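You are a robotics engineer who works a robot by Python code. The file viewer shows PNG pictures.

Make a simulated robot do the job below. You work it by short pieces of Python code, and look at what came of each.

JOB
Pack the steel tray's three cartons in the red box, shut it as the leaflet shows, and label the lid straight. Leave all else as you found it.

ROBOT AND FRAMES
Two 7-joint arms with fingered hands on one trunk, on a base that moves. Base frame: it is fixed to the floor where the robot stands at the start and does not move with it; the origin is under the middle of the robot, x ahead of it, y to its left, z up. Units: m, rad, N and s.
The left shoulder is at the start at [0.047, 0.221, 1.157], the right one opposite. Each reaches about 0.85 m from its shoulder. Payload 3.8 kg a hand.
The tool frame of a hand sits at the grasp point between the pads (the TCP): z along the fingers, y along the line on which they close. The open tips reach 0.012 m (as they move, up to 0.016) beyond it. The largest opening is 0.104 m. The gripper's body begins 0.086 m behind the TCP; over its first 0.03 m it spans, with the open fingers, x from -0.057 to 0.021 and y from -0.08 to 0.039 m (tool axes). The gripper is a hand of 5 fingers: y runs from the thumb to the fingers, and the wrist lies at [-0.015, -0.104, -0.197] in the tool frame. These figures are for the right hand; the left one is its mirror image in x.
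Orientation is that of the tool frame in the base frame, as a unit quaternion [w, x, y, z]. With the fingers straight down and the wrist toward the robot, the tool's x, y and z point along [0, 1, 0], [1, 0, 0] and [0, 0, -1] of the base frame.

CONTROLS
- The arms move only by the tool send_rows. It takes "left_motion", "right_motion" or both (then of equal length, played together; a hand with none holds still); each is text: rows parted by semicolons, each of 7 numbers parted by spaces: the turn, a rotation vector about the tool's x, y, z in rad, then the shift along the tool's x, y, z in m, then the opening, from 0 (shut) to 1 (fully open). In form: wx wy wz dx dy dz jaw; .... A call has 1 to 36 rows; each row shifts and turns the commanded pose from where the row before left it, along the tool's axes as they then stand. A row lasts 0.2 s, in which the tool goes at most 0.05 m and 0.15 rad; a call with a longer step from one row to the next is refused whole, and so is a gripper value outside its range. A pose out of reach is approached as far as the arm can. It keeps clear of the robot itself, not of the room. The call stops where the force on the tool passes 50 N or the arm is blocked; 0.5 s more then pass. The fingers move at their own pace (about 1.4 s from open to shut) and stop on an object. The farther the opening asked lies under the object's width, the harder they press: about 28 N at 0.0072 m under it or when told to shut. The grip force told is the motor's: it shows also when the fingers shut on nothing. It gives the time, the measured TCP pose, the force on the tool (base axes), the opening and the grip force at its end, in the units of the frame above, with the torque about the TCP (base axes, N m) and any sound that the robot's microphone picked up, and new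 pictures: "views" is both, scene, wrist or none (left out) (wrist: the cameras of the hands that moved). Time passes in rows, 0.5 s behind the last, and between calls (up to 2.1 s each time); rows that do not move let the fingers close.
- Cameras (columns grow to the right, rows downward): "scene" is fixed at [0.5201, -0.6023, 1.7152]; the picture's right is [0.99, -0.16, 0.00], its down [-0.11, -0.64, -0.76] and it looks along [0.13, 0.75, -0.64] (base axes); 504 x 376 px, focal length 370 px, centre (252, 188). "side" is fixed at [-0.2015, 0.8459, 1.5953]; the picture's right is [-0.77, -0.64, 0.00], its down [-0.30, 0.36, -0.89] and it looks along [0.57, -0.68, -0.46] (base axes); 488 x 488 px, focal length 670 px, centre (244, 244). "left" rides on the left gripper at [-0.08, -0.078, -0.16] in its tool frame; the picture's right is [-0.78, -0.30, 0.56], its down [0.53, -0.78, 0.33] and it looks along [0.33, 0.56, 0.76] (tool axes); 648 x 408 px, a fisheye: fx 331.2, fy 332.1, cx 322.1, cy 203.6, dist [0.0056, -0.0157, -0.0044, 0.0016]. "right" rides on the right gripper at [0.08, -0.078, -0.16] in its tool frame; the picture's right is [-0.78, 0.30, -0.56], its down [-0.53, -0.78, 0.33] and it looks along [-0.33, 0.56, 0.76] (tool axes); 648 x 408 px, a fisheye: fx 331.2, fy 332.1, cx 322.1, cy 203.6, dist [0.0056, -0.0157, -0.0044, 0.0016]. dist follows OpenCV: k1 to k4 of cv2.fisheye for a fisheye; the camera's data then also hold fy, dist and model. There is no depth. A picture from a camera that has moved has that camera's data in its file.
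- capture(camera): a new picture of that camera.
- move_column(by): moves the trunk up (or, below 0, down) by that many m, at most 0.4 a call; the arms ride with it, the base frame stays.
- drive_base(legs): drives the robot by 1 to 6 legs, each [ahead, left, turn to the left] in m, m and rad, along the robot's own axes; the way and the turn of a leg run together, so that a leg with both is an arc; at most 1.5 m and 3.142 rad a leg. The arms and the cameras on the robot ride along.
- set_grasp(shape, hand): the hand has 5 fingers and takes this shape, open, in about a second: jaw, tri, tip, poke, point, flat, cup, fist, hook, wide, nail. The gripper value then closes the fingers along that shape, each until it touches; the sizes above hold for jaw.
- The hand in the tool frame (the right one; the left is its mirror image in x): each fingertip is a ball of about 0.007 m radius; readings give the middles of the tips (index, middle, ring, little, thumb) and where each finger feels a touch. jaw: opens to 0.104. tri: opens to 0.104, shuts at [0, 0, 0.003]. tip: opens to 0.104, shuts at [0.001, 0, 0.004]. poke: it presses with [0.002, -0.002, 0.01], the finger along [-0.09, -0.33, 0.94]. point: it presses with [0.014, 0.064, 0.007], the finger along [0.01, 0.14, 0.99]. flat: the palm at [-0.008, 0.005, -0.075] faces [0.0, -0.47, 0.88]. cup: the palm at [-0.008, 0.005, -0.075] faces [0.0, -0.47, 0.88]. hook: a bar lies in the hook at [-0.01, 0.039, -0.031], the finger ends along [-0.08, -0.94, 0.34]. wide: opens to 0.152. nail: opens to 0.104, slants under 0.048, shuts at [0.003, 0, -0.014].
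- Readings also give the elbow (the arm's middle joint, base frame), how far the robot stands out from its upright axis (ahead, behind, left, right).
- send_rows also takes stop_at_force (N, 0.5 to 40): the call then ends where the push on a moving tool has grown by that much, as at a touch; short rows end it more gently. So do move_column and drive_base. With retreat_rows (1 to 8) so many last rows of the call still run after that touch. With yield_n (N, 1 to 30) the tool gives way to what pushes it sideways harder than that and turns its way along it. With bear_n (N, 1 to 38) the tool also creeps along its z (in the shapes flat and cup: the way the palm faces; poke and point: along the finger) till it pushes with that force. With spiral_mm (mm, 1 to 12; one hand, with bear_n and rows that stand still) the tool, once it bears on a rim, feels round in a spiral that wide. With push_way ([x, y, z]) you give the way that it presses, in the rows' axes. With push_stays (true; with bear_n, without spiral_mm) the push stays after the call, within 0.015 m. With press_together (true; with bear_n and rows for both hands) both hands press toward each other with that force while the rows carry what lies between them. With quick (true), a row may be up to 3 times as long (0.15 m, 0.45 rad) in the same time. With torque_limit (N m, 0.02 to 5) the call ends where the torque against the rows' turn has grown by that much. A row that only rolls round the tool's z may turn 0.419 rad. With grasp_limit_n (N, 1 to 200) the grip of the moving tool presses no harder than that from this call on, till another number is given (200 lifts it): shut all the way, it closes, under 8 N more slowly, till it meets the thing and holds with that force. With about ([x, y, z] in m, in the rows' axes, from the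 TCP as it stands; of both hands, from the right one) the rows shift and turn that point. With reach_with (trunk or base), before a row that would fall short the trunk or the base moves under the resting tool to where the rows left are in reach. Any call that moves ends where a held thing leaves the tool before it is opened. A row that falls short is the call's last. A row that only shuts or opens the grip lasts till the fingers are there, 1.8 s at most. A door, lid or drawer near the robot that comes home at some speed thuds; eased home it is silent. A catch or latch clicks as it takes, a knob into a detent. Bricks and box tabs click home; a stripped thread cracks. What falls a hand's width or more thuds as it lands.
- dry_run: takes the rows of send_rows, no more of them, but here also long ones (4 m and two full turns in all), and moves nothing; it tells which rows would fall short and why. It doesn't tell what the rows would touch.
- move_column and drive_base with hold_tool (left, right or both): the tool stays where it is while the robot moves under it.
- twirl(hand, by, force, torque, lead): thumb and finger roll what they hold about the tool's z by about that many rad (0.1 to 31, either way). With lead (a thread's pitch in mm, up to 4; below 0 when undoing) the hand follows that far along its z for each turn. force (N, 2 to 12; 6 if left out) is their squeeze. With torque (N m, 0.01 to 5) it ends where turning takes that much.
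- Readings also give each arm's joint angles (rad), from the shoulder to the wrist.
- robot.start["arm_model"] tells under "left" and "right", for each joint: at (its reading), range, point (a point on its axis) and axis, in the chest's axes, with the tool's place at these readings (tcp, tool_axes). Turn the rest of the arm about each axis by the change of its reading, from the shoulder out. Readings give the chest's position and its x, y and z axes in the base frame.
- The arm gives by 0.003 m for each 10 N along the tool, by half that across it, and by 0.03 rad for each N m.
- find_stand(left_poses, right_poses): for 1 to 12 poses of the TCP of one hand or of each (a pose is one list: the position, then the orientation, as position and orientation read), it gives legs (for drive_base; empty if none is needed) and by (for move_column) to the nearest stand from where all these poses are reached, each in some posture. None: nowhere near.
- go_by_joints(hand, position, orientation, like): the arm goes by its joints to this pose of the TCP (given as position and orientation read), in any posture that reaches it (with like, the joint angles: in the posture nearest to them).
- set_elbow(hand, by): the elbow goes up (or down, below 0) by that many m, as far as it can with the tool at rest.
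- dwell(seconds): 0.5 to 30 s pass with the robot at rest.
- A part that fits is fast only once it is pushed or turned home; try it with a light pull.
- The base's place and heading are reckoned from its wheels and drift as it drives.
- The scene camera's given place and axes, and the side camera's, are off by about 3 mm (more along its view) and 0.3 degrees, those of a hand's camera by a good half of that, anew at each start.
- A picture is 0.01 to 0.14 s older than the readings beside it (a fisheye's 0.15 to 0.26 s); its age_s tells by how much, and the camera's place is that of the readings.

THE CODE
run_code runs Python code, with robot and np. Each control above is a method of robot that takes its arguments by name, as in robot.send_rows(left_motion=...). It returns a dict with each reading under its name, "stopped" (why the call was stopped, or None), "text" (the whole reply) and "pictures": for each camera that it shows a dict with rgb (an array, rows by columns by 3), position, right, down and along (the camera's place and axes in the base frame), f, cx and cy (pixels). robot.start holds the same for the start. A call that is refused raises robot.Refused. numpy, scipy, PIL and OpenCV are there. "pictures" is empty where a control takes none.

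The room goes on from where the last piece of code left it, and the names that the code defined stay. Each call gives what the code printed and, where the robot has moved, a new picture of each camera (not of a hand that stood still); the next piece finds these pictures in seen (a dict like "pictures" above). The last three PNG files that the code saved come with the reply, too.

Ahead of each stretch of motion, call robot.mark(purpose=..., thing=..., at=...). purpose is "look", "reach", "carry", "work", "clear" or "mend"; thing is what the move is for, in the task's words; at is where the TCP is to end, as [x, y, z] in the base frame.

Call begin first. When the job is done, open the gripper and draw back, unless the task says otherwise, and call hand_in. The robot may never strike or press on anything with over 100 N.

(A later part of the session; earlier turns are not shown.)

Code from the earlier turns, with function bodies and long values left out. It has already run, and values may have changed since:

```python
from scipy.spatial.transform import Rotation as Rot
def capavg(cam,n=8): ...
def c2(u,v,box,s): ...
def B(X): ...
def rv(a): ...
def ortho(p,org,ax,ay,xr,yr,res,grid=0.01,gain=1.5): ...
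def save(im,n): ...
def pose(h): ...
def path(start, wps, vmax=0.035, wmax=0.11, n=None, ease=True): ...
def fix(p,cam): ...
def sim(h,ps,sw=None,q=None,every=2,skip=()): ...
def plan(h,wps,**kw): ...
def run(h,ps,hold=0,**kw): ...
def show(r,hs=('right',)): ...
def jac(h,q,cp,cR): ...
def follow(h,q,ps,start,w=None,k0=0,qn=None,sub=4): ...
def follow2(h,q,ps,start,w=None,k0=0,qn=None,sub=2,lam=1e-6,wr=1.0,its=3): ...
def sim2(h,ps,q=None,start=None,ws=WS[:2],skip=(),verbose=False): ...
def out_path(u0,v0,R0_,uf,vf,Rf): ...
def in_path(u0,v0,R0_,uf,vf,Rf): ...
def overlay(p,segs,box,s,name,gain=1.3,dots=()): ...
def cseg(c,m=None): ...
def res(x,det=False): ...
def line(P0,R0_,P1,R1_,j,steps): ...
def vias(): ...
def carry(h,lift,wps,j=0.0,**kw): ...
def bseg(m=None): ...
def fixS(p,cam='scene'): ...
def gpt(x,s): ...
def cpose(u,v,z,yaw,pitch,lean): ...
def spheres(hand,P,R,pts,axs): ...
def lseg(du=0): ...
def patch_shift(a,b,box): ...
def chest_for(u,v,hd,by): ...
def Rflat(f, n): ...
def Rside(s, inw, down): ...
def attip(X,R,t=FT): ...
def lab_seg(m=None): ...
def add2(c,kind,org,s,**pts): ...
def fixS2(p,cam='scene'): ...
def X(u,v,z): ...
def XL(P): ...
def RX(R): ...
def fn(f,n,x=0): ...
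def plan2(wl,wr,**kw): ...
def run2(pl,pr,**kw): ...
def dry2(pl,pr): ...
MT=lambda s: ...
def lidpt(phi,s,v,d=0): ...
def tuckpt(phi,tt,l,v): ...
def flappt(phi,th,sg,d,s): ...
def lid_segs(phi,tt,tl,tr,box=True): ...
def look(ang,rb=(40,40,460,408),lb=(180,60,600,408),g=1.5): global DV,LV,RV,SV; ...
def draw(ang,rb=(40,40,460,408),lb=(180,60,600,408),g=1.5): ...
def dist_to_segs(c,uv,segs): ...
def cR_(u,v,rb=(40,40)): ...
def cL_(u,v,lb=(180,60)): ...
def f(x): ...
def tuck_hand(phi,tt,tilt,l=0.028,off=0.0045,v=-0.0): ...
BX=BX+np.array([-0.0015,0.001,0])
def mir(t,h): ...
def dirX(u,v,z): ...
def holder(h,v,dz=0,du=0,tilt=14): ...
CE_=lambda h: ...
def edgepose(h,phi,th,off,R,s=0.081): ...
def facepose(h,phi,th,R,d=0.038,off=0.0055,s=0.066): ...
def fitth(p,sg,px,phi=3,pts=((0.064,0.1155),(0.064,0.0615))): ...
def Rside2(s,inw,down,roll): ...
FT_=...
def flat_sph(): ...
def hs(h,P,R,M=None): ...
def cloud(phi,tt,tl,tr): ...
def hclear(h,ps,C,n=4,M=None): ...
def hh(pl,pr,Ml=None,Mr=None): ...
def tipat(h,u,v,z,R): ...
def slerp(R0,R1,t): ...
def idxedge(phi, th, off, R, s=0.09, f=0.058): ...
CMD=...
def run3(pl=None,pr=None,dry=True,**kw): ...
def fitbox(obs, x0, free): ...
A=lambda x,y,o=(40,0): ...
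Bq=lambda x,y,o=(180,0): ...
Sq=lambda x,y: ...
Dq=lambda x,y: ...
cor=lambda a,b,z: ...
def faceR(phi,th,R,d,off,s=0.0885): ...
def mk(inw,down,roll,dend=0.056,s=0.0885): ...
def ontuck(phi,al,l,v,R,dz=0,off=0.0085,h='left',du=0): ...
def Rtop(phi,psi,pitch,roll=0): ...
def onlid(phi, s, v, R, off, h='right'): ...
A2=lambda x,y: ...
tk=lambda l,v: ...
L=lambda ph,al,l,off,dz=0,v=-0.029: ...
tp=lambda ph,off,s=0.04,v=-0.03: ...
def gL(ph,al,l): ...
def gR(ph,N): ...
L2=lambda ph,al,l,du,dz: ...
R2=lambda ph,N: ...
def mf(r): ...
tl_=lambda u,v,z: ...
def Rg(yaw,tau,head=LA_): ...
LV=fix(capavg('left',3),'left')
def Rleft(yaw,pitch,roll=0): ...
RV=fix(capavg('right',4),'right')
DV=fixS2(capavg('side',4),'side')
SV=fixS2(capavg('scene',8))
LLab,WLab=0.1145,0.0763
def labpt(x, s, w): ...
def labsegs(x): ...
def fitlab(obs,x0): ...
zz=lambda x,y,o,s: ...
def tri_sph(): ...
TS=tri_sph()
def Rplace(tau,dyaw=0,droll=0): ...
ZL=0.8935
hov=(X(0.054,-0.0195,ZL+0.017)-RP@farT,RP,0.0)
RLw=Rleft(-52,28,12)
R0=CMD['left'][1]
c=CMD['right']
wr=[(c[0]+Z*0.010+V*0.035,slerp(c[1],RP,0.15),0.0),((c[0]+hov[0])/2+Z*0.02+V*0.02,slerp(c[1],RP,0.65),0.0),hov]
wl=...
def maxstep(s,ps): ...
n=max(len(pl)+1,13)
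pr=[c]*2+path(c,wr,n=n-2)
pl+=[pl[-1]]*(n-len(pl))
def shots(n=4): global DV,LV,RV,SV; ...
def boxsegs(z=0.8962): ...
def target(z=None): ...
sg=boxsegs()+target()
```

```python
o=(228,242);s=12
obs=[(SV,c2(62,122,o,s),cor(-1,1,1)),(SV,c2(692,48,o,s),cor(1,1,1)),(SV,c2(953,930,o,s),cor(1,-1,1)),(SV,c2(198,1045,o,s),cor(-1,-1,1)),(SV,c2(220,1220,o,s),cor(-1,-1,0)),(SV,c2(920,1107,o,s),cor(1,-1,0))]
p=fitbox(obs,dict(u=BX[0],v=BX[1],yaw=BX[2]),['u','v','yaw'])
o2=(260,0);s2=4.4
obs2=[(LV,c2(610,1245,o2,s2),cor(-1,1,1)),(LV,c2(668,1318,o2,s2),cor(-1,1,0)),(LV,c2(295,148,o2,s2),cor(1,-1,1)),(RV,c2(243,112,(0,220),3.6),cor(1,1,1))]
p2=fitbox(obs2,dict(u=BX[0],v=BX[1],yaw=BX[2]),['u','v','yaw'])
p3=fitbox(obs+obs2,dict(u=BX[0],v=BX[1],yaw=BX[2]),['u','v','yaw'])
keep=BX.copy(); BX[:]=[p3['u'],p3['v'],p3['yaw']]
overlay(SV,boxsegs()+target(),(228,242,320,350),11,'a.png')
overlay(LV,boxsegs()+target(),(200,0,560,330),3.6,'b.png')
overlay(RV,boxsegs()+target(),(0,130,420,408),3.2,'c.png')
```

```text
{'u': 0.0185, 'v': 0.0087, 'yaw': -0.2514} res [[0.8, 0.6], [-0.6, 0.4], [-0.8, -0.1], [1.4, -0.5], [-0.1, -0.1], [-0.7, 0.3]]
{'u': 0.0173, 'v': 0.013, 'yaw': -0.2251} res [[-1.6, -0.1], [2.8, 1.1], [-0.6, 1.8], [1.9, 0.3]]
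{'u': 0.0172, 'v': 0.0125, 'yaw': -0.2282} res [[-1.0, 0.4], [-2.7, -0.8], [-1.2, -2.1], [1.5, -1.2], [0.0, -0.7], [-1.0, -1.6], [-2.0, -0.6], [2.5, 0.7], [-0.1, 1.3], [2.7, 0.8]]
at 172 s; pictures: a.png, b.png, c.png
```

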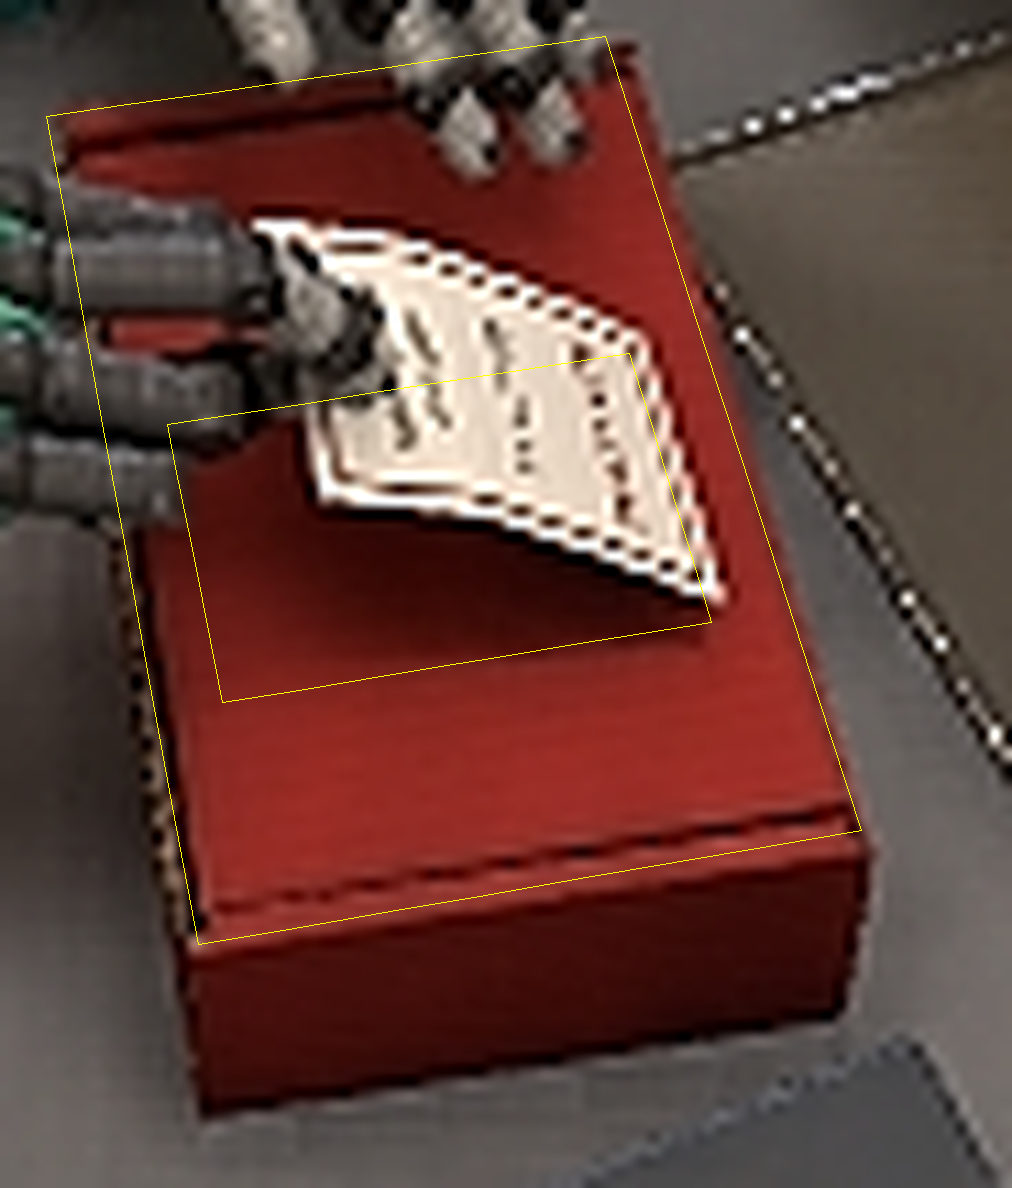

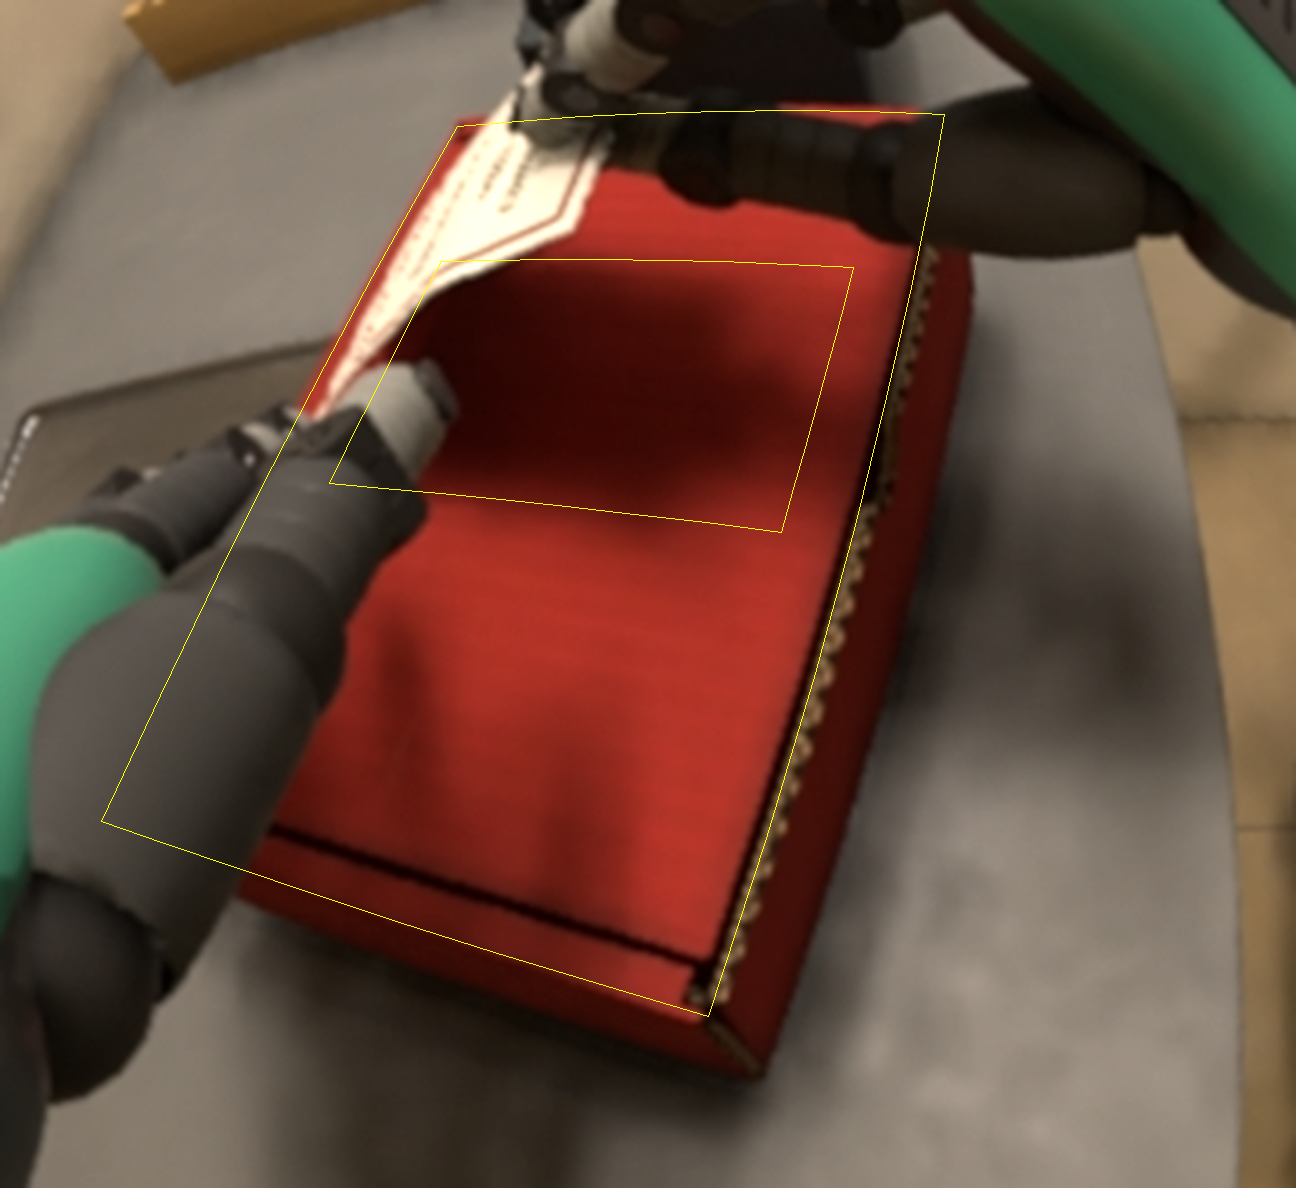

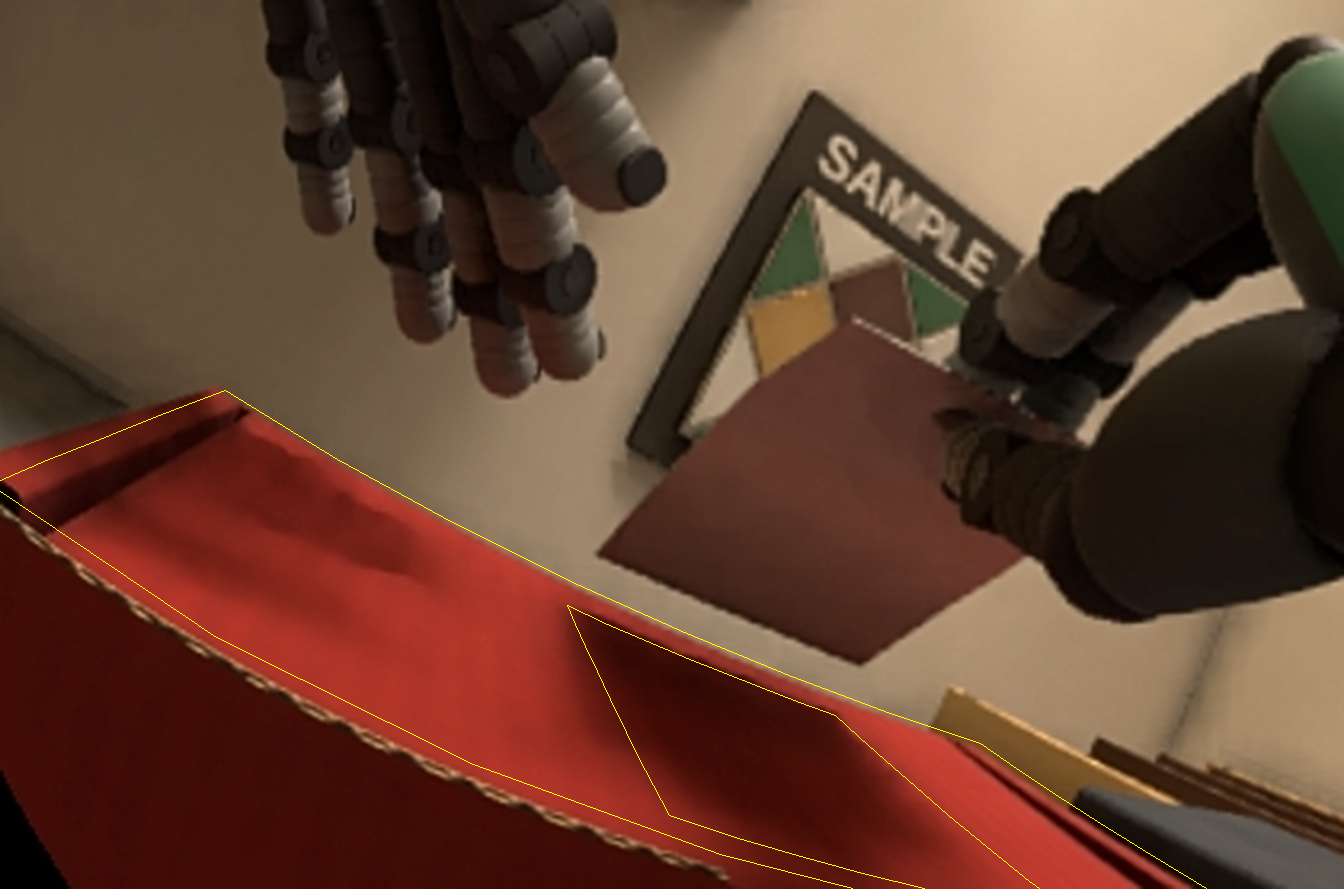

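```python
BX[:]=[0.018,0.0105,-0.2425]
ims=[]
for pic,g in((SV,1.5),(LV,1.5),(DV,1.5)):
    ims.append(ortho(pic,X(0,0,0.8955),dirX(0,-1,0),dirX(-1,0,0),(-0.14,0.14),(-0.10,0.10),0.00025,grid=0.02,gain=g))
save(ims[0],'a.png');save(ims[1],'b.png');save(ims[2],'c.png')
```

```text
at 172 s; pictures: a.png, b.png, c.png
```

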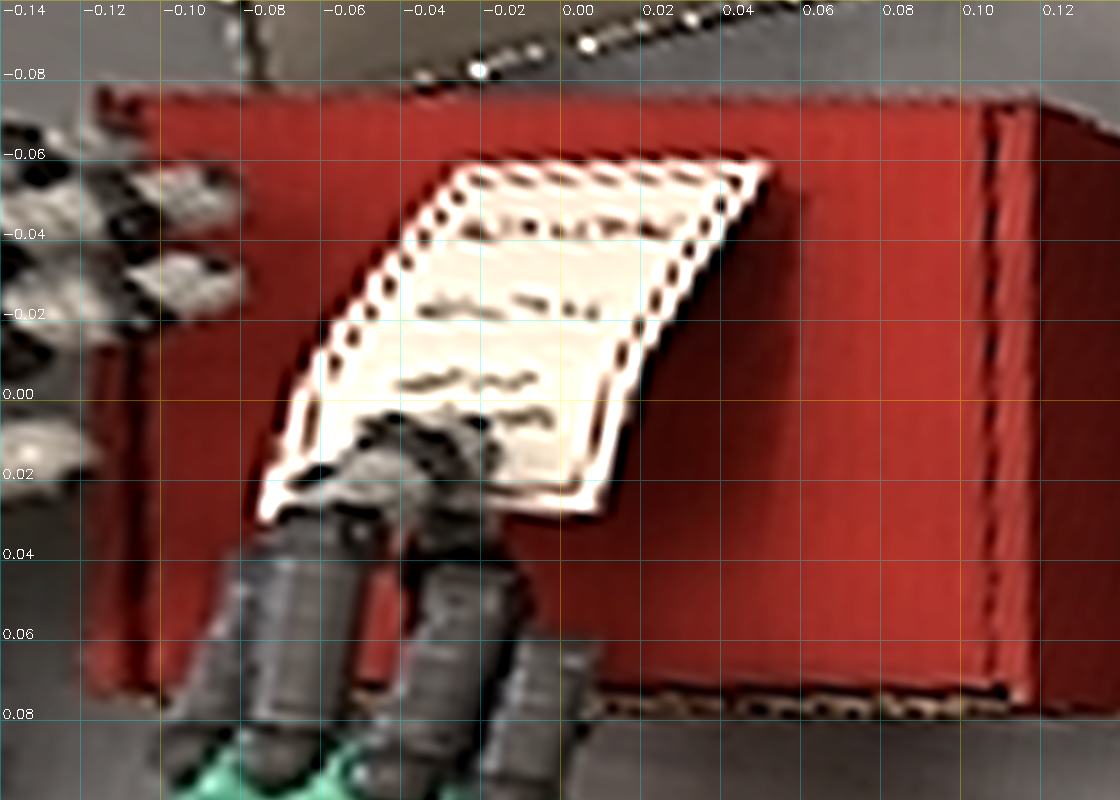

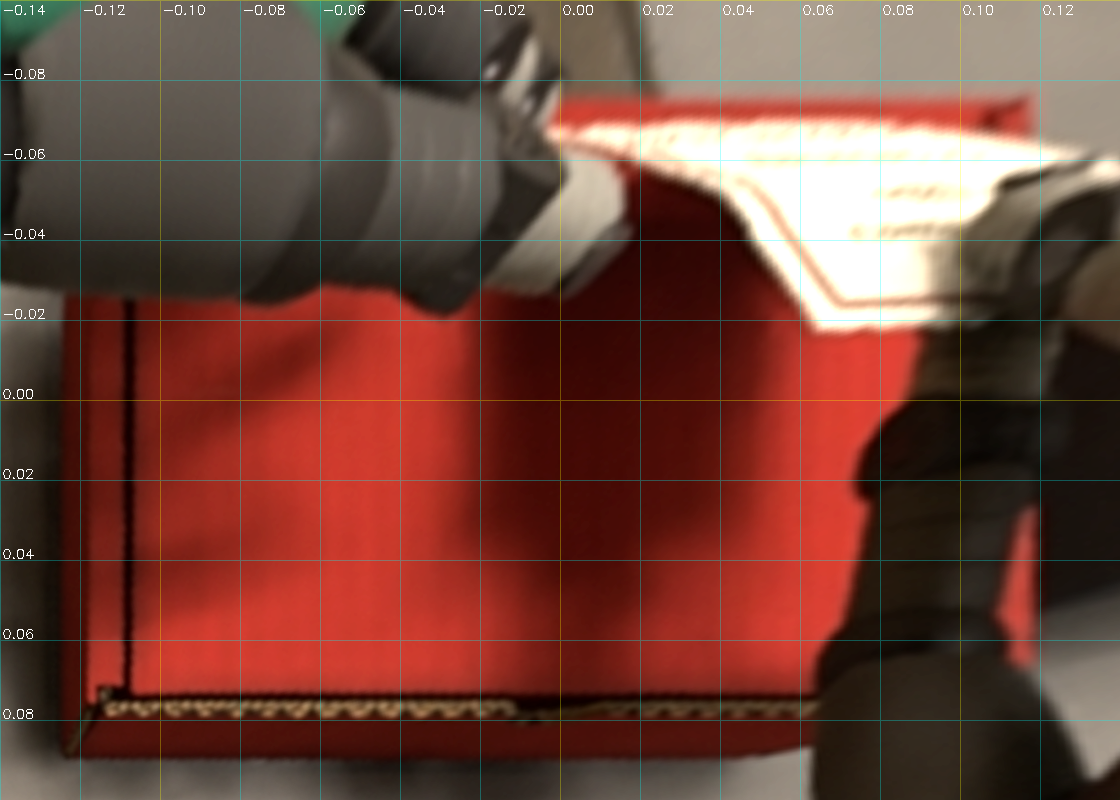

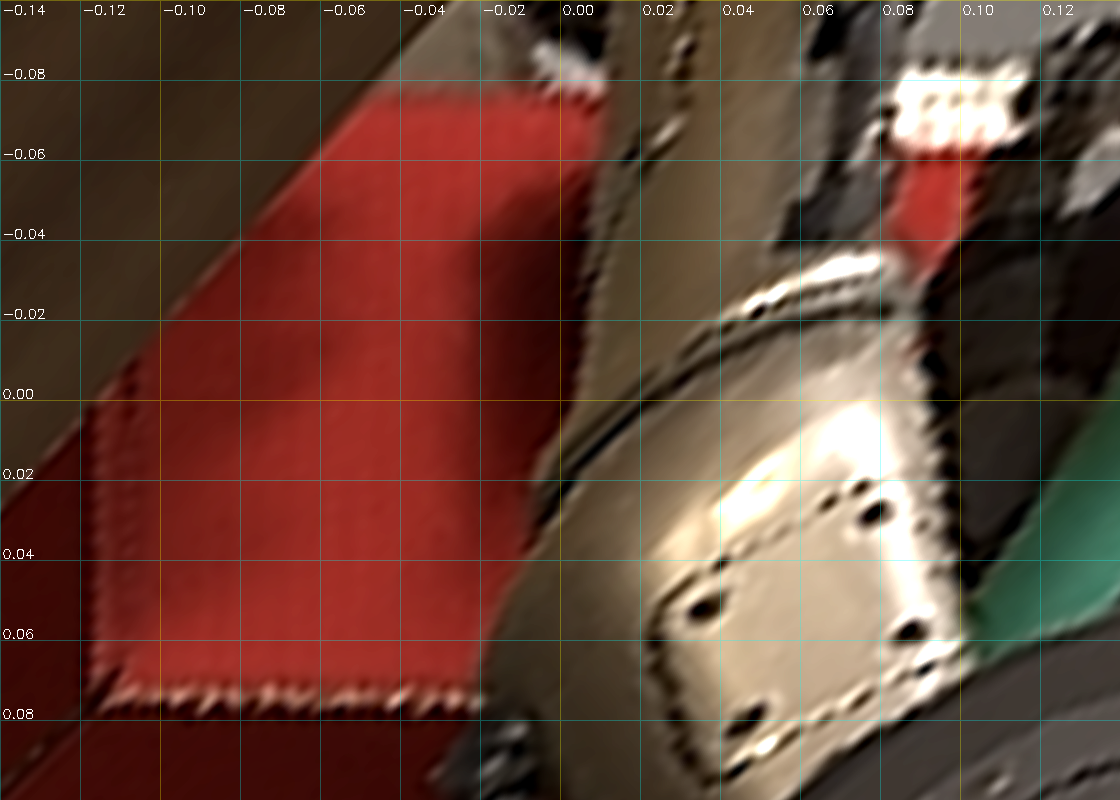

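```python
o=(228,242);s=12;o2=(260,0);s2=4.4;o3=(0,220);s3=3.6
lo=[(SV,c2(275,238,o,s),0,1,1),(SV,c2(350,547,o,s),0,-1,1),(SV,c2(703,362,o,s),1,1,1),(SV,c2(795,660,o,s),1,-1,1),
    (LV,c2(438,287,o2,s2),0,1,0.6),(RV,c2(960,35,o3,s3),0,1,0.6),(RV,c2(671,298,o3,s3),1,1,0.8),(RV,c2(970,424,o3,s3),1,-1,0.8)]
x0=np.r_[B(X(-0.04,-0.02,0.972)),BX[2],0,0.28,0.7]
xl=fitlab(lo,x0)
print('heading rel box',np.degrees(xl[3]-BX[2]))
for n,a,b in(('NL',0,1),('NR',0,-1),('FL',1,1),('FR',1,-1)): print(n,XL(labpt(xl,a*LLab,b*WLab/2)).round(4))
print('TCP',XL(pose('right')[0]).round(4),XL(CMD['right'][0]).round(4))
overlay(SV,boxsegs()+labsegs(xl),(228,242,320,350),11,'a.png')
overlay(LV,boxsegs()+labsegs(xl),(250,0,420,150),7,'b.png')
overlay(RV,boxsegs()+labsegs(xl),(120,180,400,408),4.5,'c.png')
```

```text
[-0.0244  0.0001  0.9719] [-13.1  -0.2  33.7  33.7] res [[-0.0, -0.5], [-0.4, -0.9], [-0.4, -0.9], [-0.4, -1.3], [-1.0, 0.8], [1.2, 0.9], [0.5, 0.2], [-0.1, 0.4]]
   NL [-0.0158  0.0373  0.9718]
   NR [-0.0329 -0.037   0.972 ]
   FL [0.0769 0.0158 0.9082]
   FR [ 0.0598 -0.0586  0.9084]
heading rel box 0.8061248962894823
NL [-0.0393  0.0179  0.9718]
NR [-0.038  -0.0584  0.972 ]
FL [0.0559 0.0193 0.9082]
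FR [ 0.0572 -0.057   0.9084]
TCP [-0.0295 -0.0222  0.9693] [-0.0299 -0.0235  0.9692]
at 172 s; pictures: a.png, b.png, c.png
```

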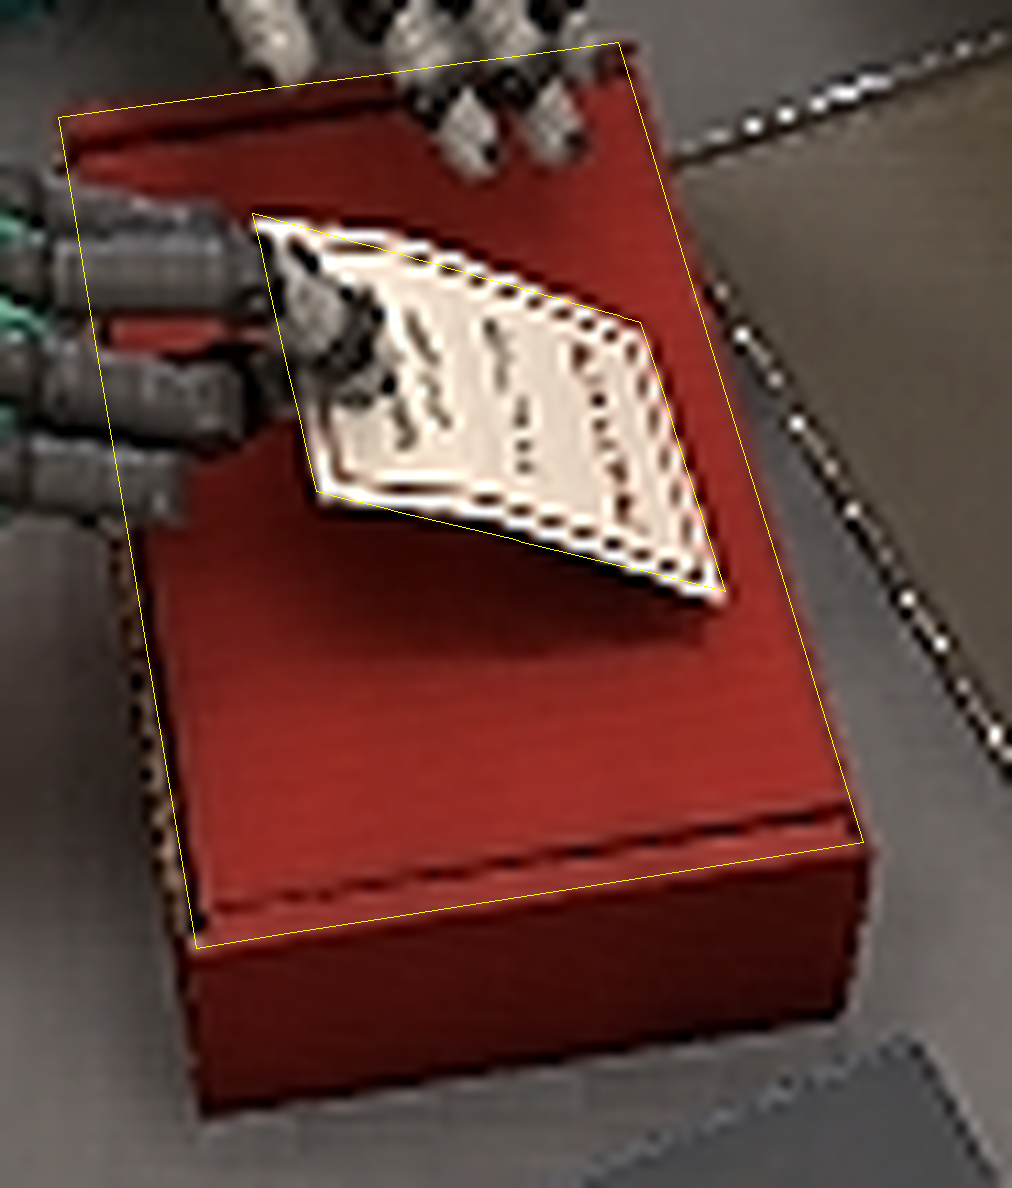

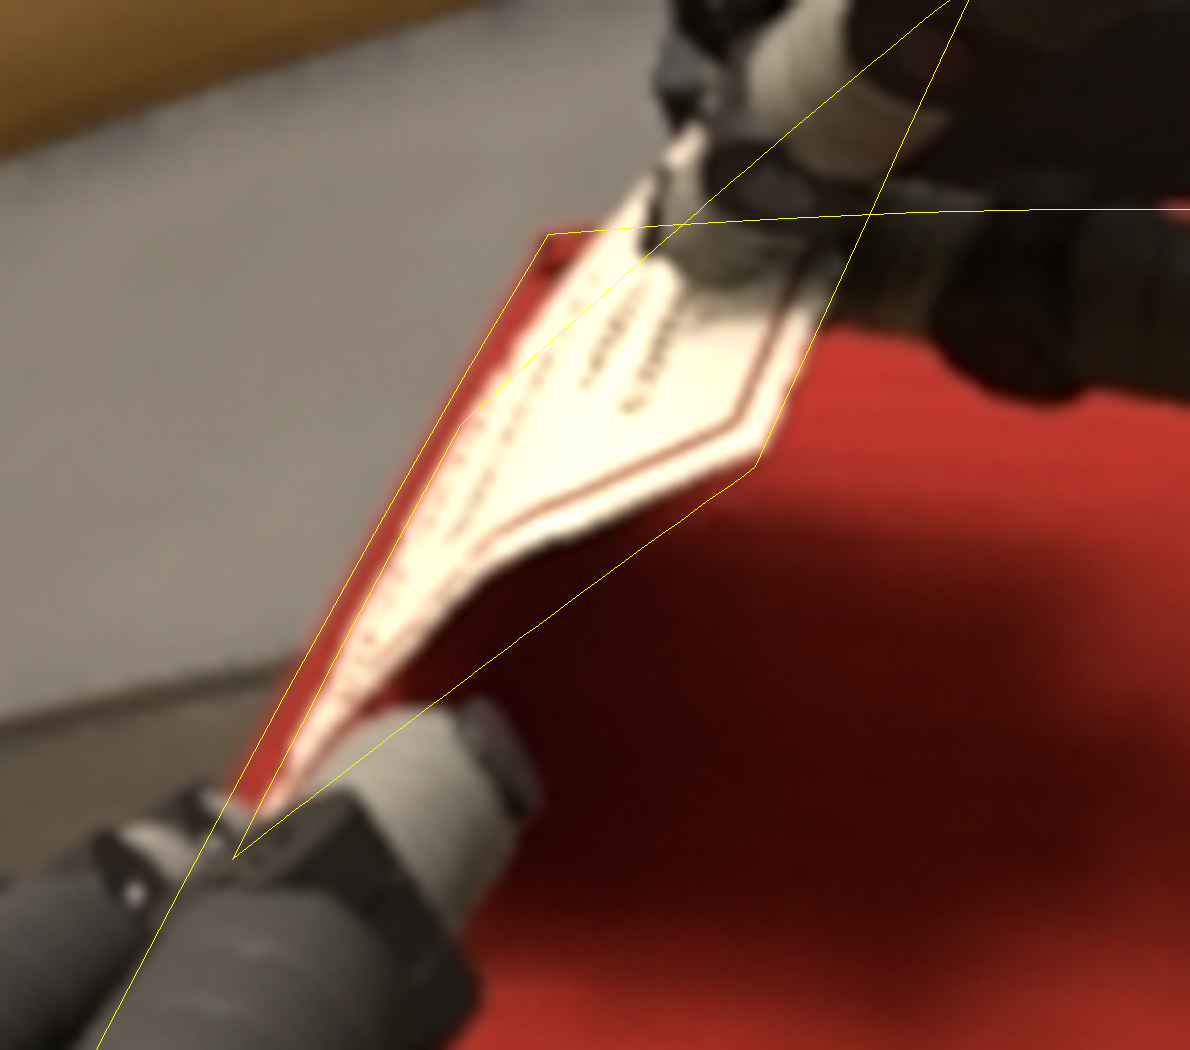

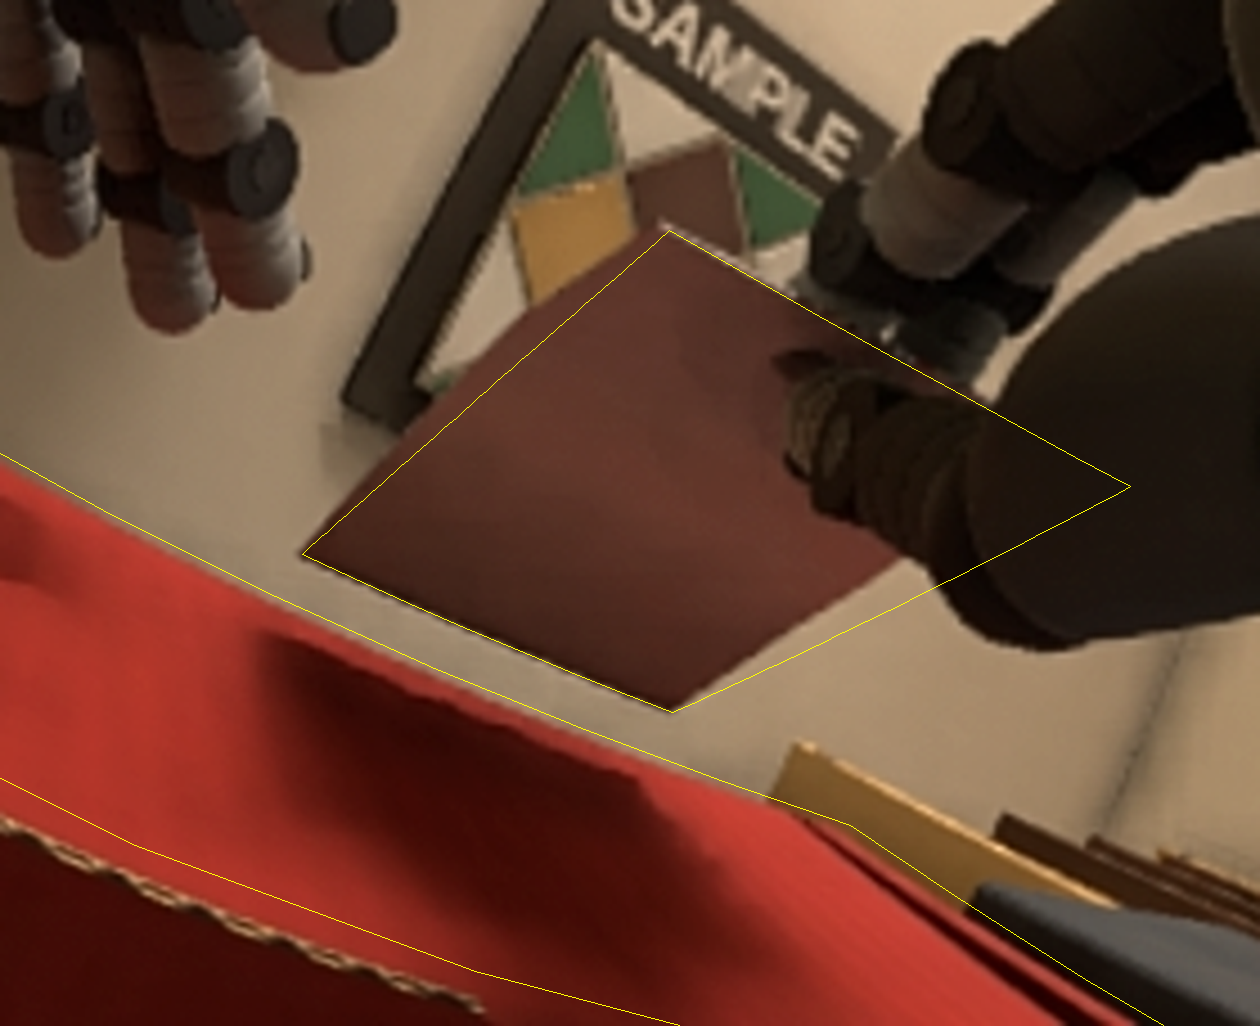

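```python
def boxcloud():
    P=[]
    for u in np.arange(-0.077,0.0771,0.002):
        for v in np.arange(-0.117,0.1171,0.002): P.append(X(u,v,0.8955 if abs(v)>0.107 else 0.8935))
    for v in np.arange(-0.117,0.1171,0.002):
        for z in np.arange(0.824,0.894,0.002): P.append(X(-0.078,v,z))
    return np.array(P)
CB={'box':boxcloud()}
Rc=rv([0,0,np.radians(-0.8)])@CMD['right'][1]
print('measured vs cmd R',np.degrees(Rot.from_matrix(pose('right')[1]@CMD['right'][1].T).as_rotvec()).round(2))
for z in(0.93,0.925,0.921,0.917,0.913):
    print(z,hclear('right',[(X(-0.045,-0.0225,z),Rc,0)],CB,M=TS))
c,r,N=hs('right',X(-0.045,-0.0225,0.921),Rc,TS)
for ci,ri,ni in zip(c,r,N):
    l=XL(ci)
    if l[2]-ri<0.905: print(ni,l.round(3),round(ri,3))
for RL_ in [Rleft(-52,28,12),Rleft(-52,28,6),Rleft(-55,32,6),Rleft(-55,35,0)]:
  for (u,v) in[(0.042,-0.005),(0.042,0.006),(0.044,-0.015)]:
    pl=tipat('left',u,v,0.8995,RL_)
    tips=[XL(pl[0]+pl[1]@mir(t,'left')).round(3).tolist() for t in FT_]
    print(u,v,hh([pl],[(X(-0.045,-0.0225,0.921),Rc,0)],None,TS),tips)
```

```text
measured vs cmd R [-0.35 -0.04  0.2 ]
0.93 [(0.0113, 'box', 'thumb', 0)]
0.925 [(0.0065, 'box', 'thumb', 0)]
0.921 [(0.0028, 'box', 'thumb', 0)]
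0.917 [(-0.0007, 'box', 'thumb', 0)]
0.913 [(-0.004, 'box', 'thumb', 0)]
thumb [-0.055 -0.021  0.913] 0.009
thumb [-0.065 -0.02   0.912] 0.01
thumb [-0.075 -0.019  0.911] 0.012
thumb [-0.085 -0.018  0.91 ] 0.013
thumb [-0.095 -0.017  0.909] 0.014
thumb [-0.095 -0.017  0.909] 0.016
thumb [-0.108 -0.017  0.912] 0.017
thumb [-0.121 -0.016  0.916] 0.019
thumb [-0.134 -0.015  0.92 ] 0.02
palm [-0.168 -0.007  0.916] 0.022
palm [-0.17  -0.029  0.915] 0.022
palm [-0.172 -0.051  0.914] 0.022
flange [-0.215 -0.021  0.891] 0.042
flange [-0.192 -0.024  0.9  ] 0.042
cam [-0.217  0.034  0.891] 0.012
cam [-0.218  0.048  0.891] 0.016
cam [-0.219  0.061  0.892] 0.02
cam [-0.219  0.075  0.892] 0.024
wrist [-0.263 -0.016  0.875] 0.045
wrist [-0.238 -0.019  0.882] 0.04
0.042 -0.005 (0.007, 'thumb', 'fing', 0) [[0.02, -0.013, 0.909], [0.042, -0.005, 0.899], [0.053, 0.017, 0.9], [0.054, 0.049, 0.908], [-0.024, -0.001, 0.936]]
0.042 0.006 (0.015, 'thumb', 'fing', 0) [[0.02, -0.002, 0.909], [0.042, 0.006, 0.899], [0.053, 0.028, 0.9], [0.054, 0.06, 0.908], [-0.024, 0.01, 0.936]]
0.044 -0.015 (0.005, 'thumb', 'fing', 0) [[0.022, -0.023, 0.909], [0.044, -0.015, 0.899], [0.055, 0.007, 0.9], [0.056, 0.039, 0.908], [-0.022, -0.011, 0.936]]
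0.042 -0.005 (0.005, 'thumb', 'fing', 0) [[0.019, -0.012, 0.907], [0.042, -0.005, 0.899], [0.054, 0.016, 0.902], [0.056, 0.047, 0.912], [-0.026, 0.0, 0.932]]
0.042 0.006 (0.014, 'thumb', 'fing', 0) [[0.019, -0.001, 0.907], [0.042, 0.006, 0.899], [0.054, 0.027, 0.902], [0.056, 0.058, 0.912], [-0.026, 0.011, 0.932]]
0.044 -0.015 (0.001, 'thumb', 'fing', 0) [[0.021, -0.022, 0.907], [0.044, -0.015, 0.899], [0.056, 0.006, 0.902], [0.058, 0.037, 0.912], [-0.024, -0.01, 0.932]]
0.042 -0.005 (0.008, 'thumb', 'fing', 0) [[0.019, -0.012, 0.908], [0.042, -0.005, 0.899], [0.055, 0.015, 0.902], [0.059, 0.046, 0.914], [-0.025, 0.002, 0.935]]
0.042 0.006 (0.017, 'thumb', 'fing', 0) [[0.019, -0.001, 0.908], [0.042, 0.006, 0.899], [0.055, 0.026, 0.902], [0.059, 0.057, 0.914], [-0.025, 0.013, 0.935]]
0.044 -0.015 (0.005, 'thumb', 'fing', 0) [[0.021, -0.022, 0.908], [0.044, -0.015, 0.899], [0.057, 0.005, 0.902], [0.061, 0.036, 0.914], [-0.023, -0.008, 0.935]]
0.042 -0.005 (0.007, 'thumb', 'fing', 0) [[0.018, -0.011, 0.906], [0.042, -0.005, 0.899], [0.056, 0.014, 0.905], [0.061, 0.043, 0.919], [-0.026, 0.003, 0.933]]
0.042 0.006 (0.016, 'thumb', 'fing', 0) [[0.018, 0.0, 0.906], [0.042, 0.006, 0.899], [0.056, 0.025, 0.905], [0.061, 0.054, 0.919], [-0.026, 0.014, 0.933]]
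0.044 -0.015 (0.003, 'thumb', 'fing', 0) [[0.02, -0.021, 0.906], [0.044, -0.015, 0.899], [0.058, 0.004, 0.905], [0.063, 0.033, 0.919], [-0.024, -0.007, 0.933]]
at 172 s; pictures: none, as the robot has not moved
```

```python
vR=-0.0229
prs=[(-0.0300,0.9640),(-0.0302,0.9570),(-0.0325,0.9500),(-0.0365,0.9425),(-0.0398,0.9355),(-0.0420,0.9300),(-0.0430,0.9270),(-0.0433,0.9260)]
R0c=CMD['right'][1]
pr=[(X(u,-0.0235+(vR+0.0235)*min(1,(i+1)/2),z),rv([0,0,np.radians(-0.8)*min(1,(i+1)/2)])@R0c,0) for i,(u,z) in enumerate(prs)]
RLp=Rleft(-52,28,12)
t0=XL(CMD['left'][0]+CMD['left'][1]@mir(FT_[1],'left')); print(t0)
fr=[0.02,0.08,0.2,0.38,0.6,0.8,0.94,1]; fz=[0,0.0,0.05,0.15,0.35,0.62,0.87,1]
t1=np.array([0.041,0.004,0.914])
pl=[tipat('left',t0[0]+(t1[0]-t0[0])*a,t0[1]+(t1[1]-t0[1])*a,t0[2]+(t1[2]-t0[2])*b,slerp(CMD['left'][1],RLp,a)) for a,b in zip(fr,fz)]
print(hh(pl,pr,None,TS),hclear('right',pr,CB,M=TS),hclear('left',pl,CB))
sim2('left',pl,skip=('box',)); sim2('right',pr,skip=('box',))
robot.mark(purpose='carry',thing='label',at=pr[-1][0].tolist())
r=run3(pl,pr)
shots(4)
save(ortho(SV,X(0,0,0.8935),dirX(0,-1,0),dirX(-1,0,0),(-0.14,0.14),(-0.10,0.10),0.00025,grid=0.02),'a.png')
overlay(LV,target(),(200,0,560,330),3.6,'b.png')
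overlay(RV,target(),(0,130,420,408),3.2,'c.png')
```

```text
[0.0408 0.0554 0.937 ]
(0.015, 'thumb', 'fing', 7) [(0.007, 'box', 'thumb', 7)] [(0.0115, 'box', 'middle', 7)]
  sim left sw 58 58 59 59 q2max 0.52 q4 0.99 1.06 q6 -1.26 miss 0.0 [(0.059, 'wallL', 'fore', 0), (0.072, 'cloth', 'thumb', 0), (0.087, 'table', 'fing', 7)]
  sim left sw 58 58 58 58 q2max 0.52 q4 0.99 1.06 q6 -1.26 miss 0.0 [(0.059, 'wallL', 'fore', 0), (0.072, 'cloth', 'thumb', 0), (0.087, 'table', 'fing', 7)]
  sim right sw 20 20 20 20 q2max -0.07 q4 1.03 1.17 q6 -1.39 miss 0.0 [(0.046, 'table', 'flange', 7), (0.067, 'cloth', 'cam', 5), (0.076, 'table', 'wrist', 0)]
  sim right sw 20 19 20 19 q2max -0.07 q4 1.03 1.17 q6 -1.38 miss 0.0 [(0.046, 'table', 'flange', 7), (0.067, 'cloth', 'cam', 5), (0.076, 'table', 'wrist', 0)]
t 174.4 stopped None
  | left joints allow a turn about the tool's z of: [0.524, -2.618]
  | right joints allow a turn about the tool's z of: [0.349, -4.363]
left B [-0.0079  0.0882  0.8986] F [ 0.2 -0.4 -0.1] gap 0.0 grip 0.0 sw 59 elbow [-0.324  0.313  1.11 ] q [ 1.03  0.49 -0.96  1.07  1.52 -1.17 -0.69]
   clear [(0.015, 'box', 'fing'), (0.081, 'cloth', 'thumb'), (0.081, 'wallL', 'fore')]
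right B [-0.0279 -0.0015  0.9275] F [-0.4  0.2 -0.5] gap 0.0 grip 9.1 sw 36 elbow [-0.404 -0.204  0.998] q [ 0.56 -0.04 -1.24  1.03 -1.48 -1.52  1.95]
   clear [(0.002, 'box', 'thumb'), (0.045, 'table', 'flange'), (0.066, 'cloth', 'cam')]
    {'right_touch': [[0.0081, -0.0006, 0.0033], [-0.0088, -0.0008, 0.0029], None, None, [0.0008, -0.0011, 0.0033]]}
   err [array([-0.0018, -0.001 ,  0.0011]), array([ 0.0016, -0.0002,  0.0015])]
at 174 s; pictures: scene, right, left, side, a.png, b.png, c.png
```

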